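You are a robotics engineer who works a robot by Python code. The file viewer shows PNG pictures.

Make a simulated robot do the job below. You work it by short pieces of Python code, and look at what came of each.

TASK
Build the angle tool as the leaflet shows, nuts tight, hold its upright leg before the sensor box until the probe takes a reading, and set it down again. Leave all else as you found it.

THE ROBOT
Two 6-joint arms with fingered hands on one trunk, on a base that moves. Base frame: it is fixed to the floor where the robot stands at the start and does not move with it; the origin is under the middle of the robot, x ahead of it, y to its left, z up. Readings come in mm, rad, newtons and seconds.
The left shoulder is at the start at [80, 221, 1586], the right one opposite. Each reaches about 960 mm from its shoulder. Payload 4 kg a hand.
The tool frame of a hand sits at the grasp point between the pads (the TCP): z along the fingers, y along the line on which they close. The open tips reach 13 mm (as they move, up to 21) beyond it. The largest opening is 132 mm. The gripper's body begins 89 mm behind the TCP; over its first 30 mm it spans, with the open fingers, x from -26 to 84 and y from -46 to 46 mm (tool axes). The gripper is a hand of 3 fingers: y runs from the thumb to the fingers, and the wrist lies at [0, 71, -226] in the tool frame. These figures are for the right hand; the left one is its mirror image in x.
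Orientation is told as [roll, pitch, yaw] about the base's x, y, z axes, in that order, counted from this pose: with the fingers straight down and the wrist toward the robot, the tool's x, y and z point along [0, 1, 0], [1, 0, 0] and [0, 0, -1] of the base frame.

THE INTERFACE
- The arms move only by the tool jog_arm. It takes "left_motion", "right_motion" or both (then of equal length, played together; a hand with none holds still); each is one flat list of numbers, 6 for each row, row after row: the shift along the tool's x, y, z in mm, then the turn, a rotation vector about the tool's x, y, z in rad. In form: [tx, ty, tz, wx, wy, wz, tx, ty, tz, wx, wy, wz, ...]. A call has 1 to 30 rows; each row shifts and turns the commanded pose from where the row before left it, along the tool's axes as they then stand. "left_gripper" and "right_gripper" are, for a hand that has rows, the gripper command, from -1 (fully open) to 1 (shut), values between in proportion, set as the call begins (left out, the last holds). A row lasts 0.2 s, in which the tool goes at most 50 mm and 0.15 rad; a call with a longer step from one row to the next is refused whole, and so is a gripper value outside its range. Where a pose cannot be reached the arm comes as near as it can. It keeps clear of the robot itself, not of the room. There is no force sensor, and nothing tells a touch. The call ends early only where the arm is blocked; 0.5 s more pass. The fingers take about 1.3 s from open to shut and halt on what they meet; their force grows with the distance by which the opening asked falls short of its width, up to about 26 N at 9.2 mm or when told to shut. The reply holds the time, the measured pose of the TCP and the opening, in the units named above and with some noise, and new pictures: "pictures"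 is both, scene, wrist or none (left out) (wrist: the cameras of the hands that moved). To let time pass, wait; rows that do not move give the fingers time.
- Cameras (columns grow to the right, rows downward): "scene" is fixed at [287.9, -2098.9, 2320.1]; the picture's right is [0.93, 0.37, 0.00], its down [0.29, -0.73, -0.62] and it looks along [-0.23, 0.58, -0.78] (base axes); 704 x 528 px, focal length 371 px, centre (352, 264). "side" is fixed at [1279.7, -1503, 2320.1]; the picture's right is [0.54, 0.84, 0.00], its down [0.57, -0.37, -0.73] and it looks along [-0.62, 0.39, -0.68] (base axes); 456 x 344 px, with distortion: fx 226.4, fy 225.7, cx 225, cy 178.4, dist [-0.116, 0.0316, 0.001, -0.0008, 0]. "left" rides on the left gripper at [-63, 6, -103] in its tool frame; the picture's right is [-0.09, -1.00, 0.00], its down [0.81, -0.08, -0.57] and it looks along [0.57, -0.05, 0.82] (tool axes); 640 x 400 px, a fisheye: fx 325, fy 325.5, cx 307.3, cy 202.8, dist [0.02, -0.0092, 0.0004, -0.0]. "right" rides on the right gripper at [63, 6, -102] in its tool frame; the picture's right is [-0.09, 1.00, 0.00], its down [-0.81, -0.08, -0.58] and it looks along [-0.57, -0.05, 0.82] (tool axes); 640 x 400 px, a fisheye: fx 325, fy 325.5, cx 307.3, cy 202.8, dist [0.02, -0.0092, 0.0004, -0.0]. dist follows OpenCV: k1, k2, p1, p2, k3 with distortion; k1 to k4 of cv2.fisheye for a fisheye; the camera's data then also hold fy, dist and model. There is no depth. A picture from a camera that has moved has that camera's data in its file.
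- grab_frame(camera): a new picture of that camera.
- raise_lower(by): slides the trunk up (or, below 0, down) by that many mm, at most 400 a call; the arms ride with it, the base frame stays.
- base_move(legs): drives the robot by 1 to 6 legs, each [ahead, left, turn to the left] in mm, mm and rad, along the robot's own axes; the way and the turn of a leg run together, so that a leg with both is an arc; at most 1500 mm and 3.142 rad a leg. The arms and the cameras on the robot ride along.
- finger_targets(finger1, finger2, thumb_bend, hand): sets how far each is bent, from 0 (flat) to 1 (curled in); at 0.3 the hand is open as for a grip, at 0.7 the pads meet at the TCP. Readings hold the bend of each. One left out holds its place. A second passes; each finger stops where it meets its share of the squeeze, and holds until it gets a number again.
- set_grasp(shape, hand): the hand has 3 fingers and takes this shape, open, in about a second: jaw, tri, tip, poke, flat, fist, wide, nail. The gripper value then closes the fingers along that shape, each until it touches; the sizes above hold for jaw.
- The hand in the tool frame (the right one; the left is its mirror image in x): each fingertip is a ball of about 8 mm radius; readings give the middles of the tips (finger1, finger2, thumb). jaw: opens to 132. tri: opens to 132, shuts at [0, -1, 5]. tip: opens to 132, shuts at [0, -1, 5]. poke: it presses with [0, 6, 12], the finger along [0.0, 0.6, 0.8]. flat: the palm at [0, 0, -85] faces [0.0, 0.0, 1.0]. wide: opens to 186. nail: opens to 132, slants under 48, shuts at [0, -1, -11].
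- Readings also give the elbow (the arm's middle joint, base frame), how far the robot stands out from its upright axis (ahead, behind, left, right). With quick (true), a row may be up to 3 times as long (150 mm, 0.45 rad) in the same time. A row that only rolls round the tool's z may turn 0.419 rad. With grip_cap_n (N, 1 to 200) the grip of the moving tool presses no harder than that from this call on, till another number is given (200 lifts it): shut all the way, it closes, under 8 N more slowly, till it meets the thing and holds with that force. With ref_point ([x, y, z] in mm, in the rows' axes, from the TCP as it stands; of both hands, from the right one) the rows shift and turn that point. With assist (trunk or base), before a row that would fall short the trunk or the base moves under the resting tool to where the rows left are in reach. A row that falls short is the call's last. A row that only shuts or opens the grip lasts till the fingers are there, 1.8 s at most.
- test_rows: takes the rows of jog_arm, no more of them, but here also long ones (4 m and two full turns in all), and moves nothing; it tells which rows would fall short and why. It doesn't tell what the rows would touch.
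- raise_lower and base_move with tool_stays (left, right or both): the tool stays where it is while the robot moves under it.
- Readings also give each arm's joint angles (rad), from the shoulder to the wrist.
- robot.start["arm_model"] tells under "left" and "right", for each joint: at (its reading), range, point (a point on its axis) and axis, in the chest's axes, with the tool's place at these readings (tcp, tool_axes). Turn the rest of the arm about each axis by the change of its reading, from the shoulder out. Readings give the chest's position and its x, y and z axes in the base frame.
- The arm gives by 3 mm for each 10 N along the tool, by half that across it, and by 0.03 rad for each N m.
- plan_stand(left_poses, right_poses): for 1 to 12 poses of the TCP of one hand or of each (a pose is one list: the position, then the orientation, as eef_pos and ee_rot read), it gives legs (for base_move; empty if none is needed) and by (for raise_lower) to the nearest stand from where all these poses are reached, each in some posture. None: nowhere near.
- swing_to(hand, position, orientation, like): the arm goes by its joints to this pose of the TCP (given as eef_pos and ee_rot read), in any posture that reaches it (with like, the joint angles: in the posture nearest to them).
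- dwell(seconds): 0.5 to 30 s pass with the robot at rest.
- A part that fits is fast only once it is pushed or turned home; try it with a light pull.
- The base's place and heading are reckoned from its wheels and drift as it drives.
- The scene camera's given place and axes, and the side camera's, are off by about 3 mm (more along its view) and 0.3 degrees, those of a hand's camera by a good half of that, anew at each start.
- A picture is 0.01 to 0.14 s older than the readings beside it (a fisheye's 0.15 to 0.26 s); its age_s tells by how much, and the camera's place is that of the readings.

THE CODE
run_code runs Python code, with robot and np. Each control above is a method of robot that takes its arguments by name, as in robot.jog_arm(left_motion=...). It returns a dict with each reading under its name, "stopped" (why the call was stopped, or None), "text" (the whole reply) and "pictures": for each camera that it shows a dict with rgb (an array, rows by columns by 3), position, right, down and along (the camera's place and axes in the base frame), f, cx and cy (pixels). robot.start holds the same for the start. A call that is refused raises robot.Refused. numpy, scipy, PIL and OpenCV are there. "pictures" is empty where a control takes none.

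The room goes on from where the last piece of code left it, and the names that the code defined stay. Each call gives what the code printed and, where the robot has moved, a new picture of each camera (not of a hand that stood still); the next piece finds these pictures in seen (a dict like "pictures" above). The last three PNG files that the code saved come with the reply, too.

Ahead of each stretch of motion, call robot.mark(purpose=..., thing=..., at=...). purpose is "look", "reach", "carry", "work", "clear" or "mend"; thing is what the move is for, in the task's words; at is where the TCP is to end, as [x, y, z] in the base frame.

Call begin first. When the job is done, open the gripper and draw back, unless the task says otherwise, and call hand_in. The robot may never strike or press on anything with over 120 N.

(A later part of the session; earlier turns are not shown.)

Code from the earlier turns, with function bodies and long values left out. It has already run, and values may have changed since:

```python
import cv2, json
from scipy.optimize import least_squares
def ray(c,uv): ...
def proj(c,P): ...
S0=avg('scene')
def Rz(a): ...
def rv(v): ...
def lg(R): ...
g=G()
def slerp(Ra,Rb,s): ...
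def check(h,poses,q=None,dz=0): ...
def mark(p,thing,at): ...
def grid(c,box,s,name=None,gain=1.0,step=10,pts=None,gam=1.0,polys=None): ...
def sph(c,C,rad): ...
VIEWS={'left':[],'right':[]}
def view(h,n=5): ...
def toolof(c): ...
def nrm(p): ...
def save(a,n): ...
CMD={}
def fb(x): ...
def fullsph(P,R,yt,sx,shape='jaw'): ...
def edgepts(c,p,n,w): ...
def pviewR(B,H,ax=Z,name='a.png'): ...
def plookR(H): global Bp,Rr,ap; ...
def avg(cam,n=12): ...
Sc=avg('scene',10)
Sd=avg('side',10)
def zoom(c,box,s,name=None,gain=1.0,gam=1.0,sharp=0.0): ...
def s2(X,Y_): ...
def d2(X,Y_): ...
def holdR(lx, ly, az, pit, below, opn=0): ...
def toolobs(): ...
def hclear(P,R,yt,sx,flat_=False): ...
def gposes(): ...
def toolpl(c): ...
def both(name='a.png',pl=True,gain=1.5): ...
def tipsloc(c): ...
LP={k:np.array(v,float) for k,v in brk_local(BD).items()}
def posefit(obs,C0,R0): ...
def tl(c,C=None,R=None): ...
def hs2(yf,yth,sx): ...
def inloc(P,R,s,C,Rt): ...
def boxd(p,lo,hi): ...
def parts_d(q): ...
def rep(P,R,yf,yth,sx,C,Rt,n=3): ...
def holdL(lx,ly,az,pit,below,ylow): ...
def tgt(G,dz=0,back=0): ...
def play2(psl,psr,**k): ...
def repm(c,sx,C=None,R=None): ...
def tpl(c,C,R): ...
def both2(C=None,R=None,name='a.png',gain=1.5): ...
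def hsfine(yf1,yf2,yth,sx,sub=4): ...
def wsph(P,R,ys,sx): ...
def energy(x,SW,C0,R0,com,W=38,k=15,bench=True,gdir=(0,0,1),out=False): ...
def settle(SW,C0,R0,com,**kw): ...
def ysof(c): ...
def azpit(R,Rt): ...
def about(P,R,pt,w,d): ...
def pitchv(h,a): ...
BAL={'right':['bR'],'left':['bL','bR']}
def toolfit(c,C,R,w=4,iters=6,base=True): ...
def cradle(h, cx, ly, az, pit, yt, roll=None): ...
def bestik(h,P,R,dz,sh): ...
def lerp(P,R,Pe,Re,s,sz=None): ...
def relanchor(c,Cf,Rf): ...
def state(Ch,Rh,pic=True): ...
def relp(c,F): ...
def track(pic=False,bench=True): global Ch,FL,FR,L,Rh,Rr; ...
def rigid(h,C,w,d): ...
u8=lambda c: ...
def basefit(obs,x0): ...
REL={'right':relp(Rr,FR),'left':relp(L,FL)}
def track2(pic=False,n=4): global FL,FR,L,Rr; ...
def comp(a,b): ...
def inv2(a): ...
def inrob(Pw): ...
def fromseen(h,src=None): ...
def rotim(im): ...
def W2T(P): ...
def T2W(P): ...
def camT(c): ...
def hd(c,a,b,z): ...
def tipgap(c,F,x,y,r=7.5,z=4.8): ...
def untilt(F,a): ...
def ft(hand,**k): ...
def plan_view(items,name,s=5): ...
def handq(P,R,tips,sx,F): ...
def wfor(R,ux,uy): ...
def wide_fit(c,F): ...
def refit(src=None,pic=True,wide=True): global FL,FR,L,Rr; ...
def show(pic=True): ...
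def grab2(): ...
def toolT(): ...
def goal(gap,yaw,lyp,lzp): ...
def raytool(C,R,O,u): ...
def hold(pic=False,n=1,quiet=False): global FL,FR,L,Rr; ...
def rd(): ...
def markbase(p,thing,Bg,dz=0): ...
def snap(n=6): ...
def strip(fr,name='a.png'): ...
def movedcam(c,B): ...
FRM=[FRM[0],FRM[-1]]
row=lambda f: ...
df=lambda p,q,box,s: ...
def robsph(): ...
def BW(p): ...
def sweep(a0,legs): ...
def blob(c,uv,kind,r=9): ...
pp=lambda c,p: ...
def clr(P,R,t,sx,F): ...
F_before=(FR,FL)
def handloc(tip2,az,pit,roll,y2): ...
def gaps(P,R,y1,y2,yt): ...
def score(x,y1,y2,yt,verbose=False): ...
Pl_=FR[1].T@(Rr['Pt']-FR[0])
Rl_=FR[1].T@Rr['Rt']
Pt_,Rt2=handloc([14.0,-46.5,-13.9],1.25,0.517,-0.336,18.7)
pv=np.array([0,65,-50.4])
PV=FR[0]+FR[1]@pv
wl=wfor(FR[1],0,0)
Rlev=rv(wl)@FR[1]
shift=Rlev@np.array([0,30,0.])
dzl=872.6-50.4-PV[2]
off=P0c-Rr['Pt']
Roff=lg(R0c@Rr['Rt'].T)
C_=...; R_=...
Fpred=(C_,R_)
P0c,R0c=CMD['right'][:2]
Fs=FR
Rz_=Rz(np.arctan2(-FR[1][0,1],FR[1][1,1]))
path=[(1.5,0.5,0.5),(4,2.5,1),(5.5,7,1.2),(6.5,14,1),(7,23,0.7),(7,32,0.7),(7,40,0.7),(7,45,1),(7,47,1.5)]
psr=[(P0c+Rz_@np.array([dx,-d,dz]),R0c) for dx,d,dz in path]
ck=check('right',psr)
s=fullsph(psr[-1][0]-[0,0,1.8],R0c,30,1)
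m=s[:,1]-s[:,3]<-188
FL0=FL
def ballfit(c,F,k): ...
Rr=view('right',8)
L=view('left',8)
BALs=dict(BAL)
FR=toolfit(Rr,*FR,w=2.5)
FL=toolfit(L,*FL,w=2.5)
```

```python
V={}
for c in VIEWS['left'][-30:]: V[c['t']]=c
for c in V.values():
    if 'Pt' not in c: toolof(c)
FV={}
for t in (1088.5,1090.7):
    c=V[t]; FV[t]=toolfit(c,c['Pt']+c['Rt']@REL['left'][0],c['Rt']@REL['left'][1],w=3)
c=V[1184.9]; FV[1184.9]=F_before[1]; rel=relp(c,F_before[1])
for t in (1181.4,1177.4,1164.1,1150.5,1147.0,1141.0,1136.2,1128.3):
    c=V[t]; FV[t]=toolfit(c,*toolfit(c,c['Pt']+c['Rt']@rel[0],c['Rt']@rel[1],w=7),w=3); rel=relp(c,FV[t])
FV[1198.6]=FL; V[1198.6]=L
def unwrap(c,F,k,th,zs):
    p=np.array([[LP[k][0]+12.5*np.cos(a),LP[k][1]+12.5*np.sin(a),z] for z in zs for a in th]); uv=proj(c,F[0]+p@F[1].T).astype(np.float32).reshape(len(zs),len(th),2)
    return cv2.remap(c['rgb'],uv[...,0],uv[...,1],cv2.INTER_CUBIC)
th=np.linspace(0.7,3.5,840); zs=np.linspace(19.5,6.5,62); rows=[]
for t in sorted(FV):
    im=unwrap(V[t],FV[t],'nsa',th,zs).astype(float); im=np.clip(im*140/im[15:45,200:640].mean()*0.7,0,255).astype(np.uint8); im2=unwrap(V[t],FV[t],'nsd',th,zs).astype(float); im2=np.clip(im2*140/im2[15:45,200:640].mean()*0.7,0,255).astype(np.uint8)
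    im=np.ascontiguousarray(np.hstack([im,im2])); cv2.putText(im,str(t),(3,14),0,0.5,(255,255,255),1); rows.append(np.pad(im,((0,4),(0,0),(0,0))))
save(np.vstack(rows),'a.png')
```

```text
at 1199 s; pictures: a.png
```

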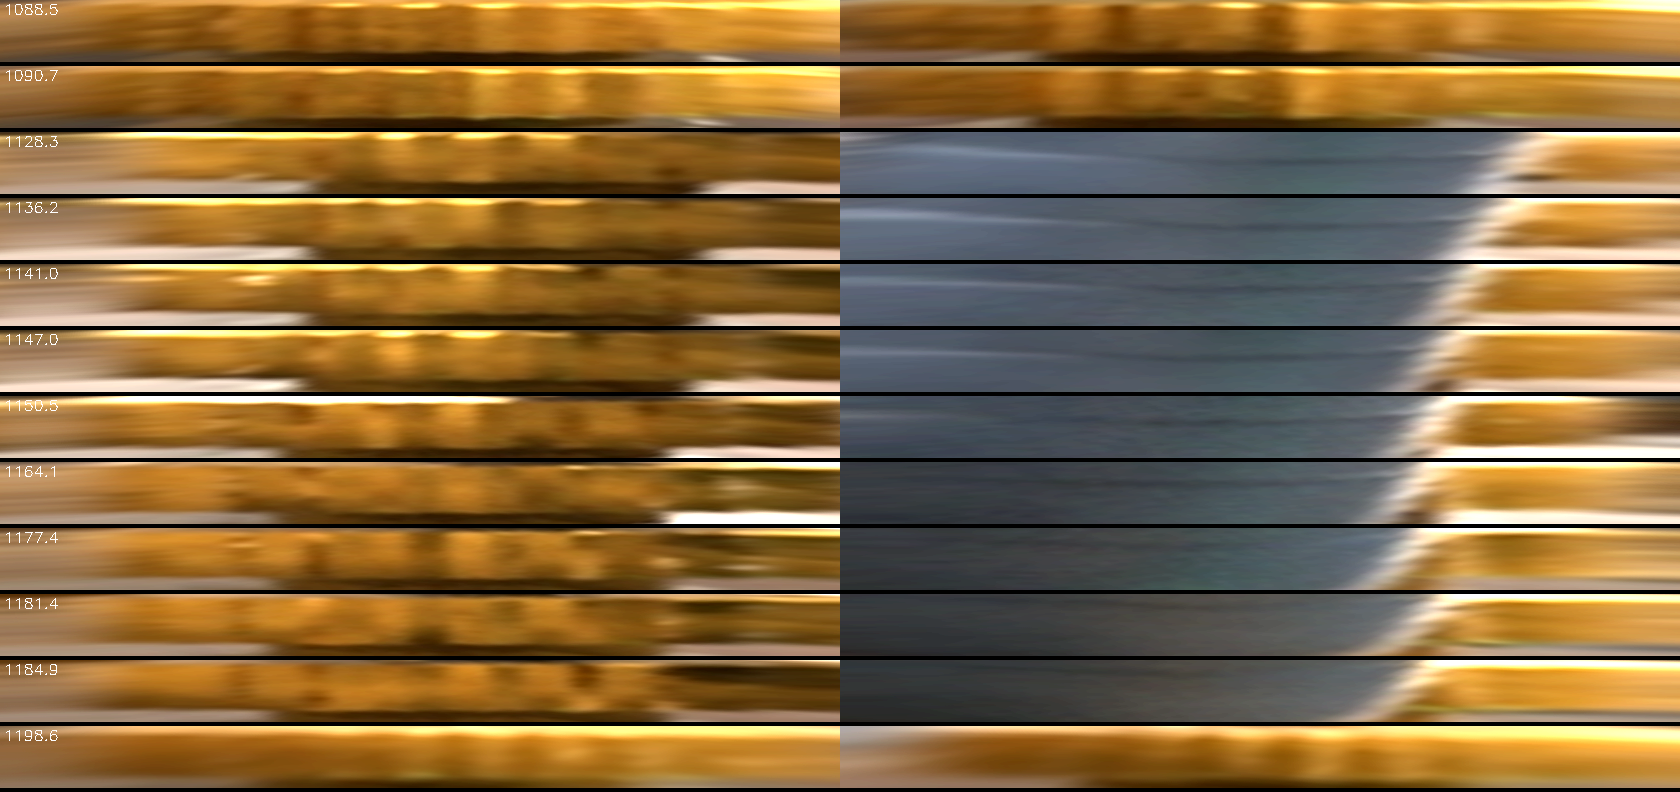

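```python
PR_,RR_=CMD['right'][:2]; PL_,RL_=CMD['left'][:2]
zz=[0.07,0.22,0.42,0.62,0.79,0.91,0.98,1.0]
psr=[(PR_+(Rz_@np.array([-10,-30,0])+[0,0,130])*s,rv(Rz_@np.array([-0.15,0.1,0])*s*s)@RR_) for s in zz]; psl=[(PL_+np.array([-10,15,80])*s,RL_) for s in zz]
ck=check('right',psr),check('left',psl); print(ck); assert min(c['margin'] for c in ck)>0.05
mark('clear','angle tool (hands clear)',psr[-1][0]); play2(psl,psr,left_gripper=-1,right_gripper=-1)
Fs=(FR,FL); Rr=view('right',4); toolof(Rr); L=view('left',4); toolof(L)
save(np.vstack([grid(c,(0,0,640,400),2.2,None,1.4,gam=0.8,step=50,polys=tpl(c,*F)) for c,F in ((Rr,FR),(L,FL))]),'a.png')
a9=avg('scene',8); b9=avg('side',8)
save(np.hstack([zoom(S0,(30,190,290,430),3,gain=1.3),zoom(a9,(30,190,290,430),3,gain=1.3)]),'b.png')
strip([(0,Sc,Sd),FRM[1],(g.r['time'],a9,b9)],'c.png')
```

```text
({'margin': np.float64(0.12), 'err': np.float64(0.0), 'dq': np.float64(0.15), 'q': array([ 0.71,  0.12,  0.  ,  1.53,  1.58, -1.88,  1.44])}, {'margin': np.float64(0.53), 'err': np.float64(0.0), 'dq': np.float64(0.05), 'q': array([-0.13, -0.04,  0.  ,  1.85,  0.49, -1.47, -1.6 ])})
left 1201.4 e [-3.4 -1.4  1. ] [-0.    -0.01  -0.004] [[-11.6, 73.8, 5.2], [11.7, 74.0, 6.4], [0.3, -75.3, 4.7]] None
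right 1201.4 e [-1.2 -1.1 -4.3] [ 0.01  -0.012  0.   ] [[11.6, 74.5, 5.2], [-12.1, 73.9, 5.2], [0.1, -75.4, 3.8]] None
at 1201 s; pictures: scene, right, left, side, a.png, b.png, c.png
```

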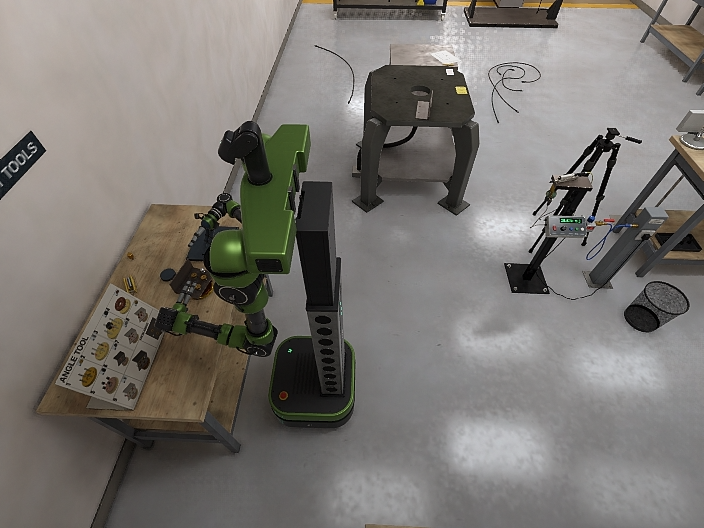

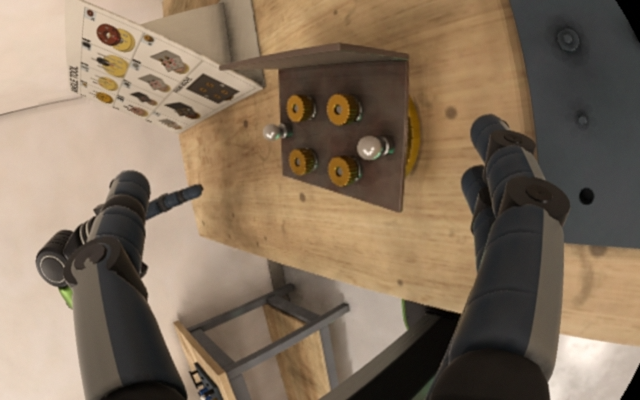

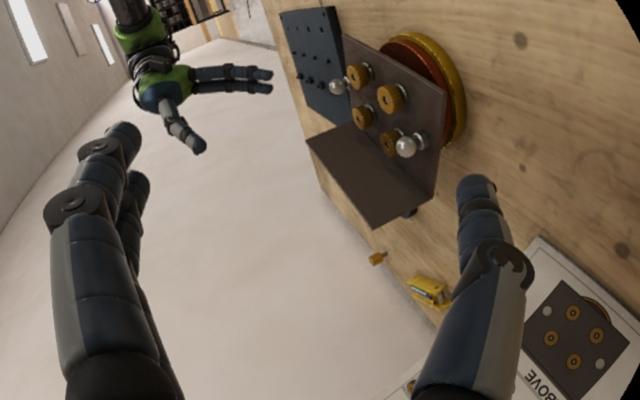

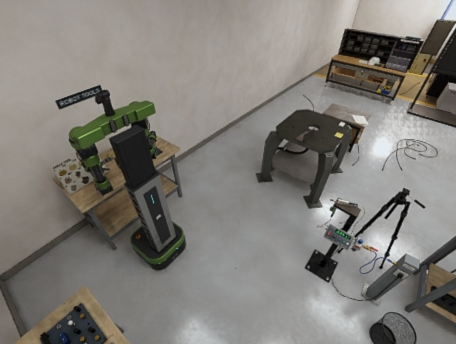

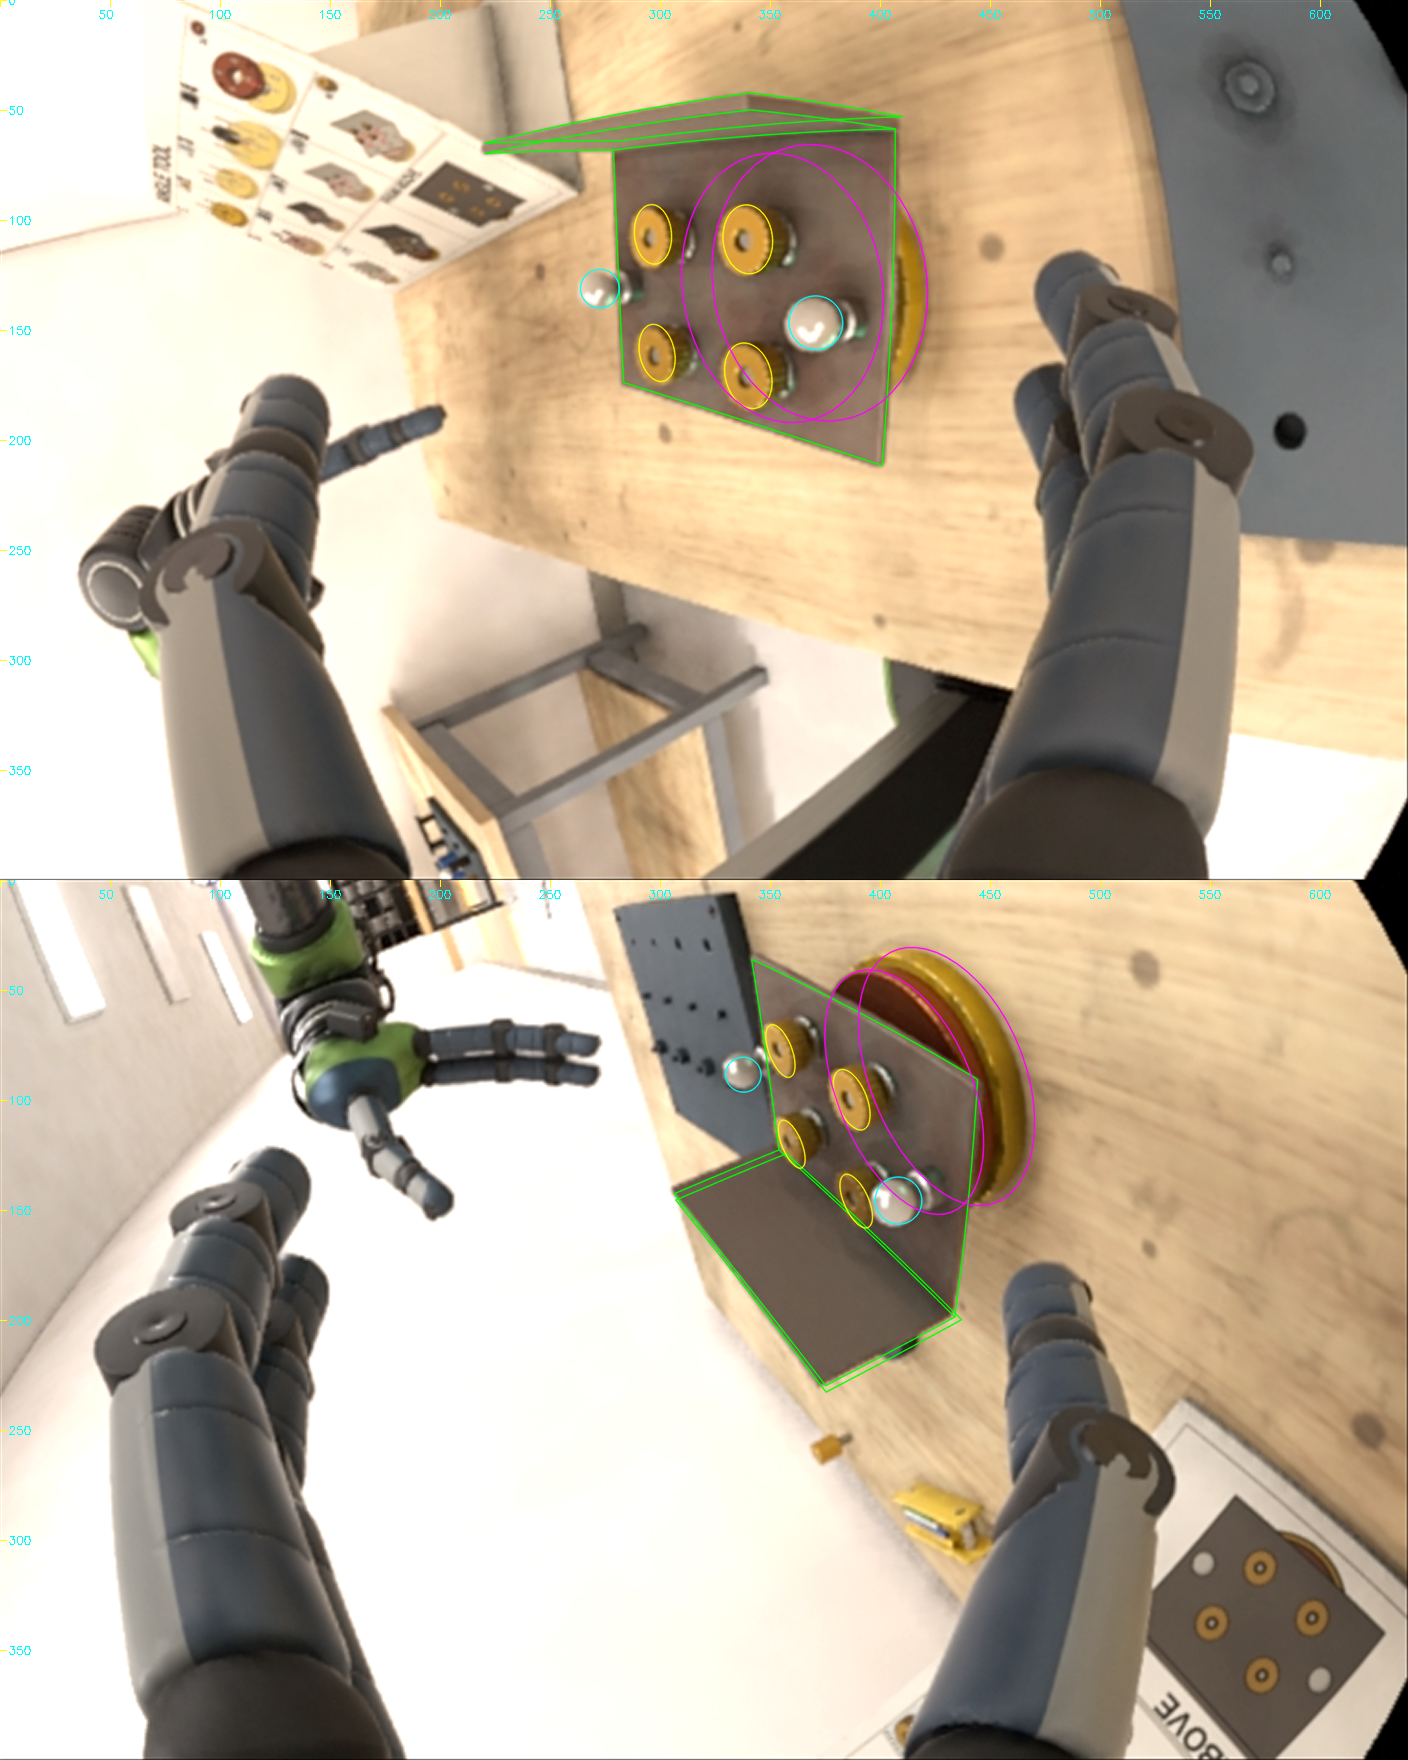

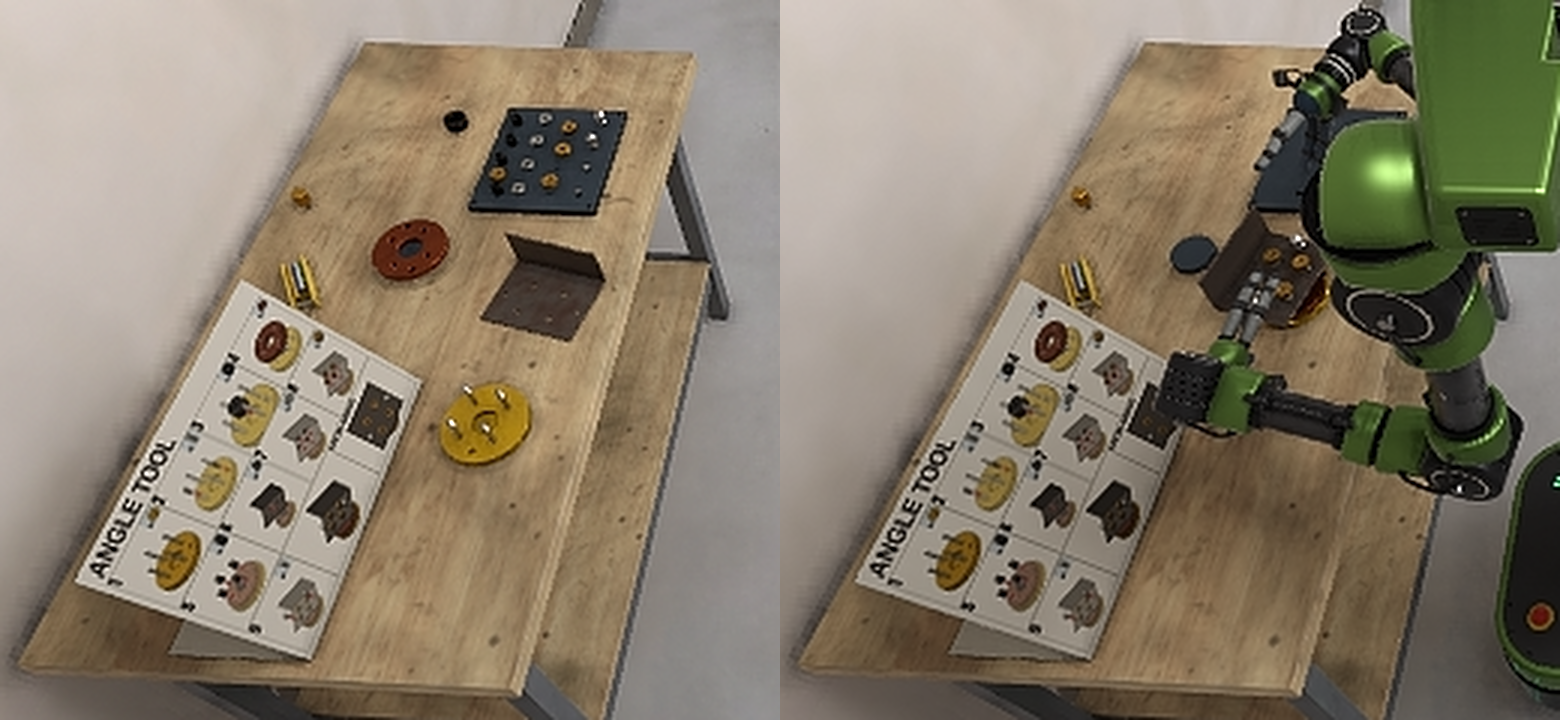

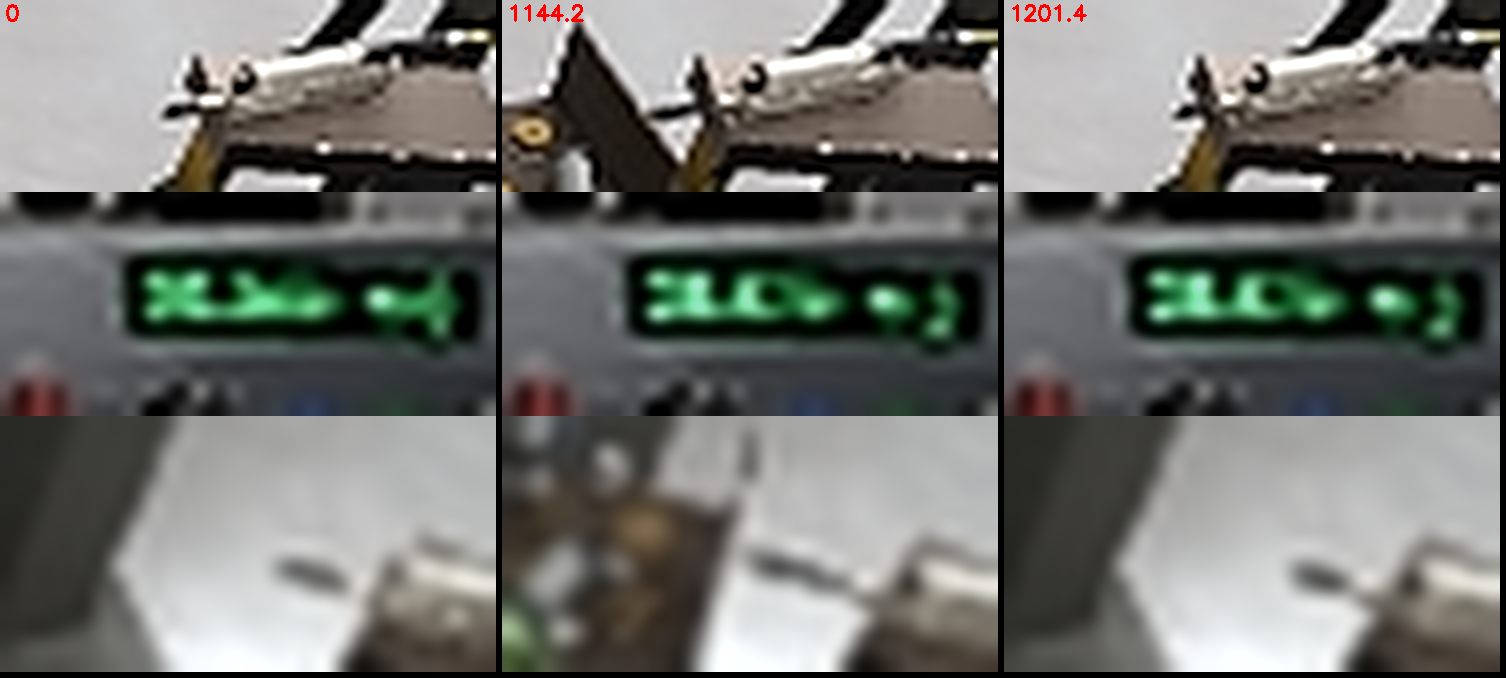

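```python
import glob
from PIL import ImageFont,ImageDraw
fonts=glob.glob('/usr/share/fonts/**/*.ttf',recursive=True)+glob.glob('/usr/**/site-packages/**/DejaVuSansMono*.ttf',recursive=True); print(fonts[:20])
np.set_printoptions(linewidth=220)
for nm,c in (('start',Sc),('out',FRM[0][1]),('end',a9)):
    print(nm); print(np.round(c['rgb'][217:225,559:583,1]).astype(int))
ims=[zoom(c,(557,216,585,226),50,gain=1.0,gam=1.0) for c in (Sc,FRM[0][1],a9)]
save(np.vstack(ims),'a.png')
```

```text
[]
start
[[154 163 164 150 143 137 130 123 118 117 111 106  98  95  91  85  85  82  78  78  76  77  77  71]
 [111  10  27  38  32  34  22  27  33  22  22  51  49  51  83  79  75  74  97  90  86  88  81  88]
 [122  26 215 190 195 243  49 108 197  66  80  94  77  19   6   0  29  24  16  27 133  16  19  99]
 [117  12 120 202 217 174  36  64 194 229 193 151 179 149  60  53 248 205 132 156 159  71   7 107]
 [145  27 207 187 194 246 187 196 230 218 201 188 222 143  52  17 136 150 158 153 158  78   7 106]
 [129  26  38  36  24  29  22  24  29  28  27  23  28  16   6   4  30  71  23  44 168  21   5 118]
 [138 141 140 136 135 131 129 124 122 121 122  99  97  99  99  96  91  89  92  62  63  77  69 105]
 [124 122 130 126 112 104 100  98  95  95  95  96  95  93  94  93  92  92  92  92  90 102 103  97]]
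out
[[154 164 163 150 142 136 128 123 118 117 111 107 103  96  91  84  84  82  80  78  77  77  78  71]
 [110  10  26  37  30  32  20  25  33  22  21  50  47  50  82  79  74  75  97  90  86  88  82  89]
 [122  26 220 217 215 251  54 108 198  67  80  94  77  18   5   1  29  24  16  27 134  16  19 100]
 [117   6  70  85 101 173  34  62 191 230 193 151 180 148  61  52 246 206 132 157 161  71   6 106]
 [145  26 215 229 236 250 187 197 230 216 200 187 222 143  53  17 138 151 158 153 157  79   8 110]
 [127  24  35  31  24  27  21  24  28  28  27  22  28  15   6   5  30  70  23  44 169  22   4 113]
 [138 141 140 134 132 130 128 125 122 120 122  98  99  99  99  96  91  89  93  63  63  75  69 104]
 [124 122 130 126 112 104 100  98  95  94  96  96  95  94  93  92  92  92  92  92  91 103 103  97]]
end
[[154 164 165 152 143 137 130 124 119 116 112 105 100  94  90  84  83  82  79  76  76  77  77  71]
 [109  10  27  39  31  32  19  24  31  24  23  51  49  51  82  77  74  74  98  92  88  88  81  89]
 [120  24 219 207 200 244  46  91 200 130 136 116  78  19   6   1  28  24  10  10  80   9  19 100]
 [150   9  62 136 212 244  63 158 255  65  90 158 182 150  62  52 246 211  95  49 154  75   7 106]
 [141  25 230 225 210 246 182 178 222 192 132 129 223 144  53  17 138 155 112  27 120  79   7 105]
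 [126  22  33  33  24  28  22  22  28  24  17  14  29  16   6   4  30  70  22 113 193  45   6 116]
 [138 141 140 136 136 131 129 127 123 122 122 100  97  98  97  97  92  89  91  62  64  71  69 105]
 [126 122 130 127 112 106 102  98  96  95  96  95  95  94  93  93  92  92  92  91  90 104 103  97]]
at 1201 s; pictures: a.png
```

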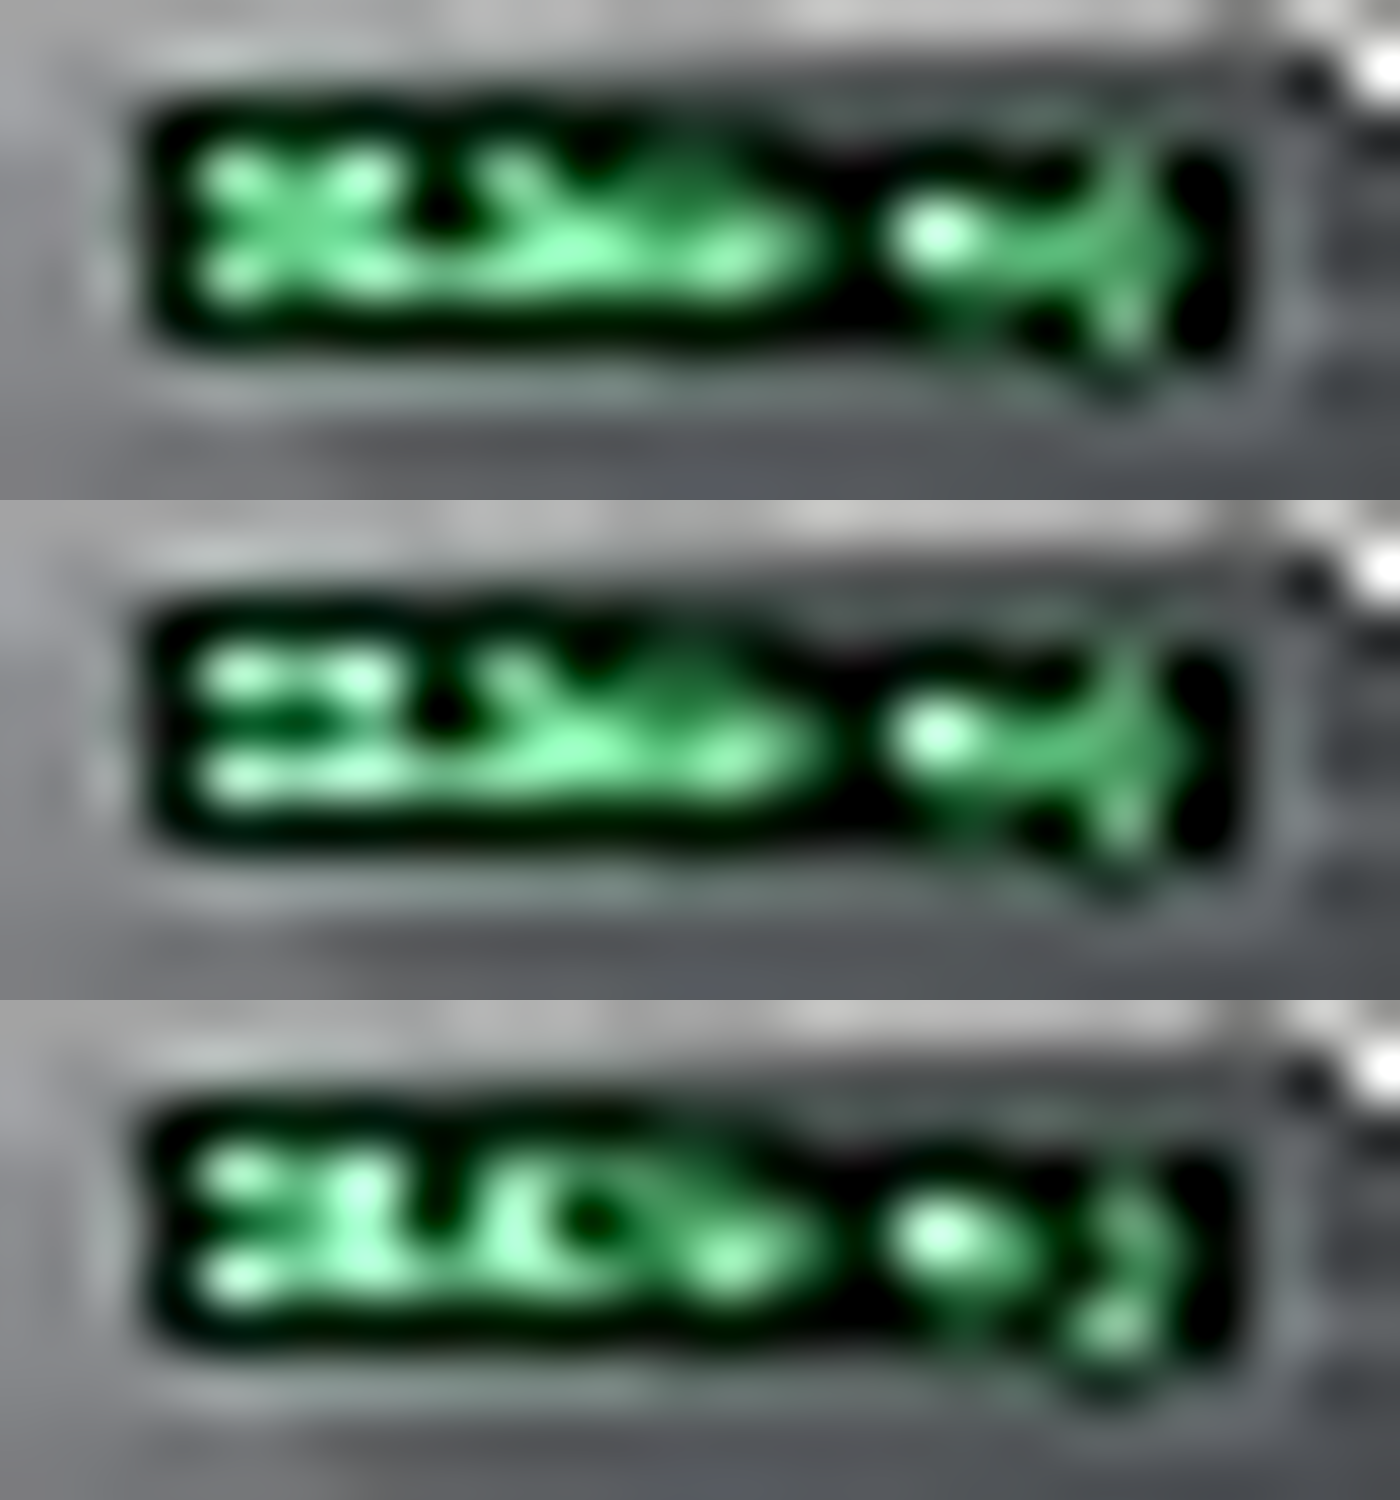

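Request:
hand_in()

```text
Handed in.
```

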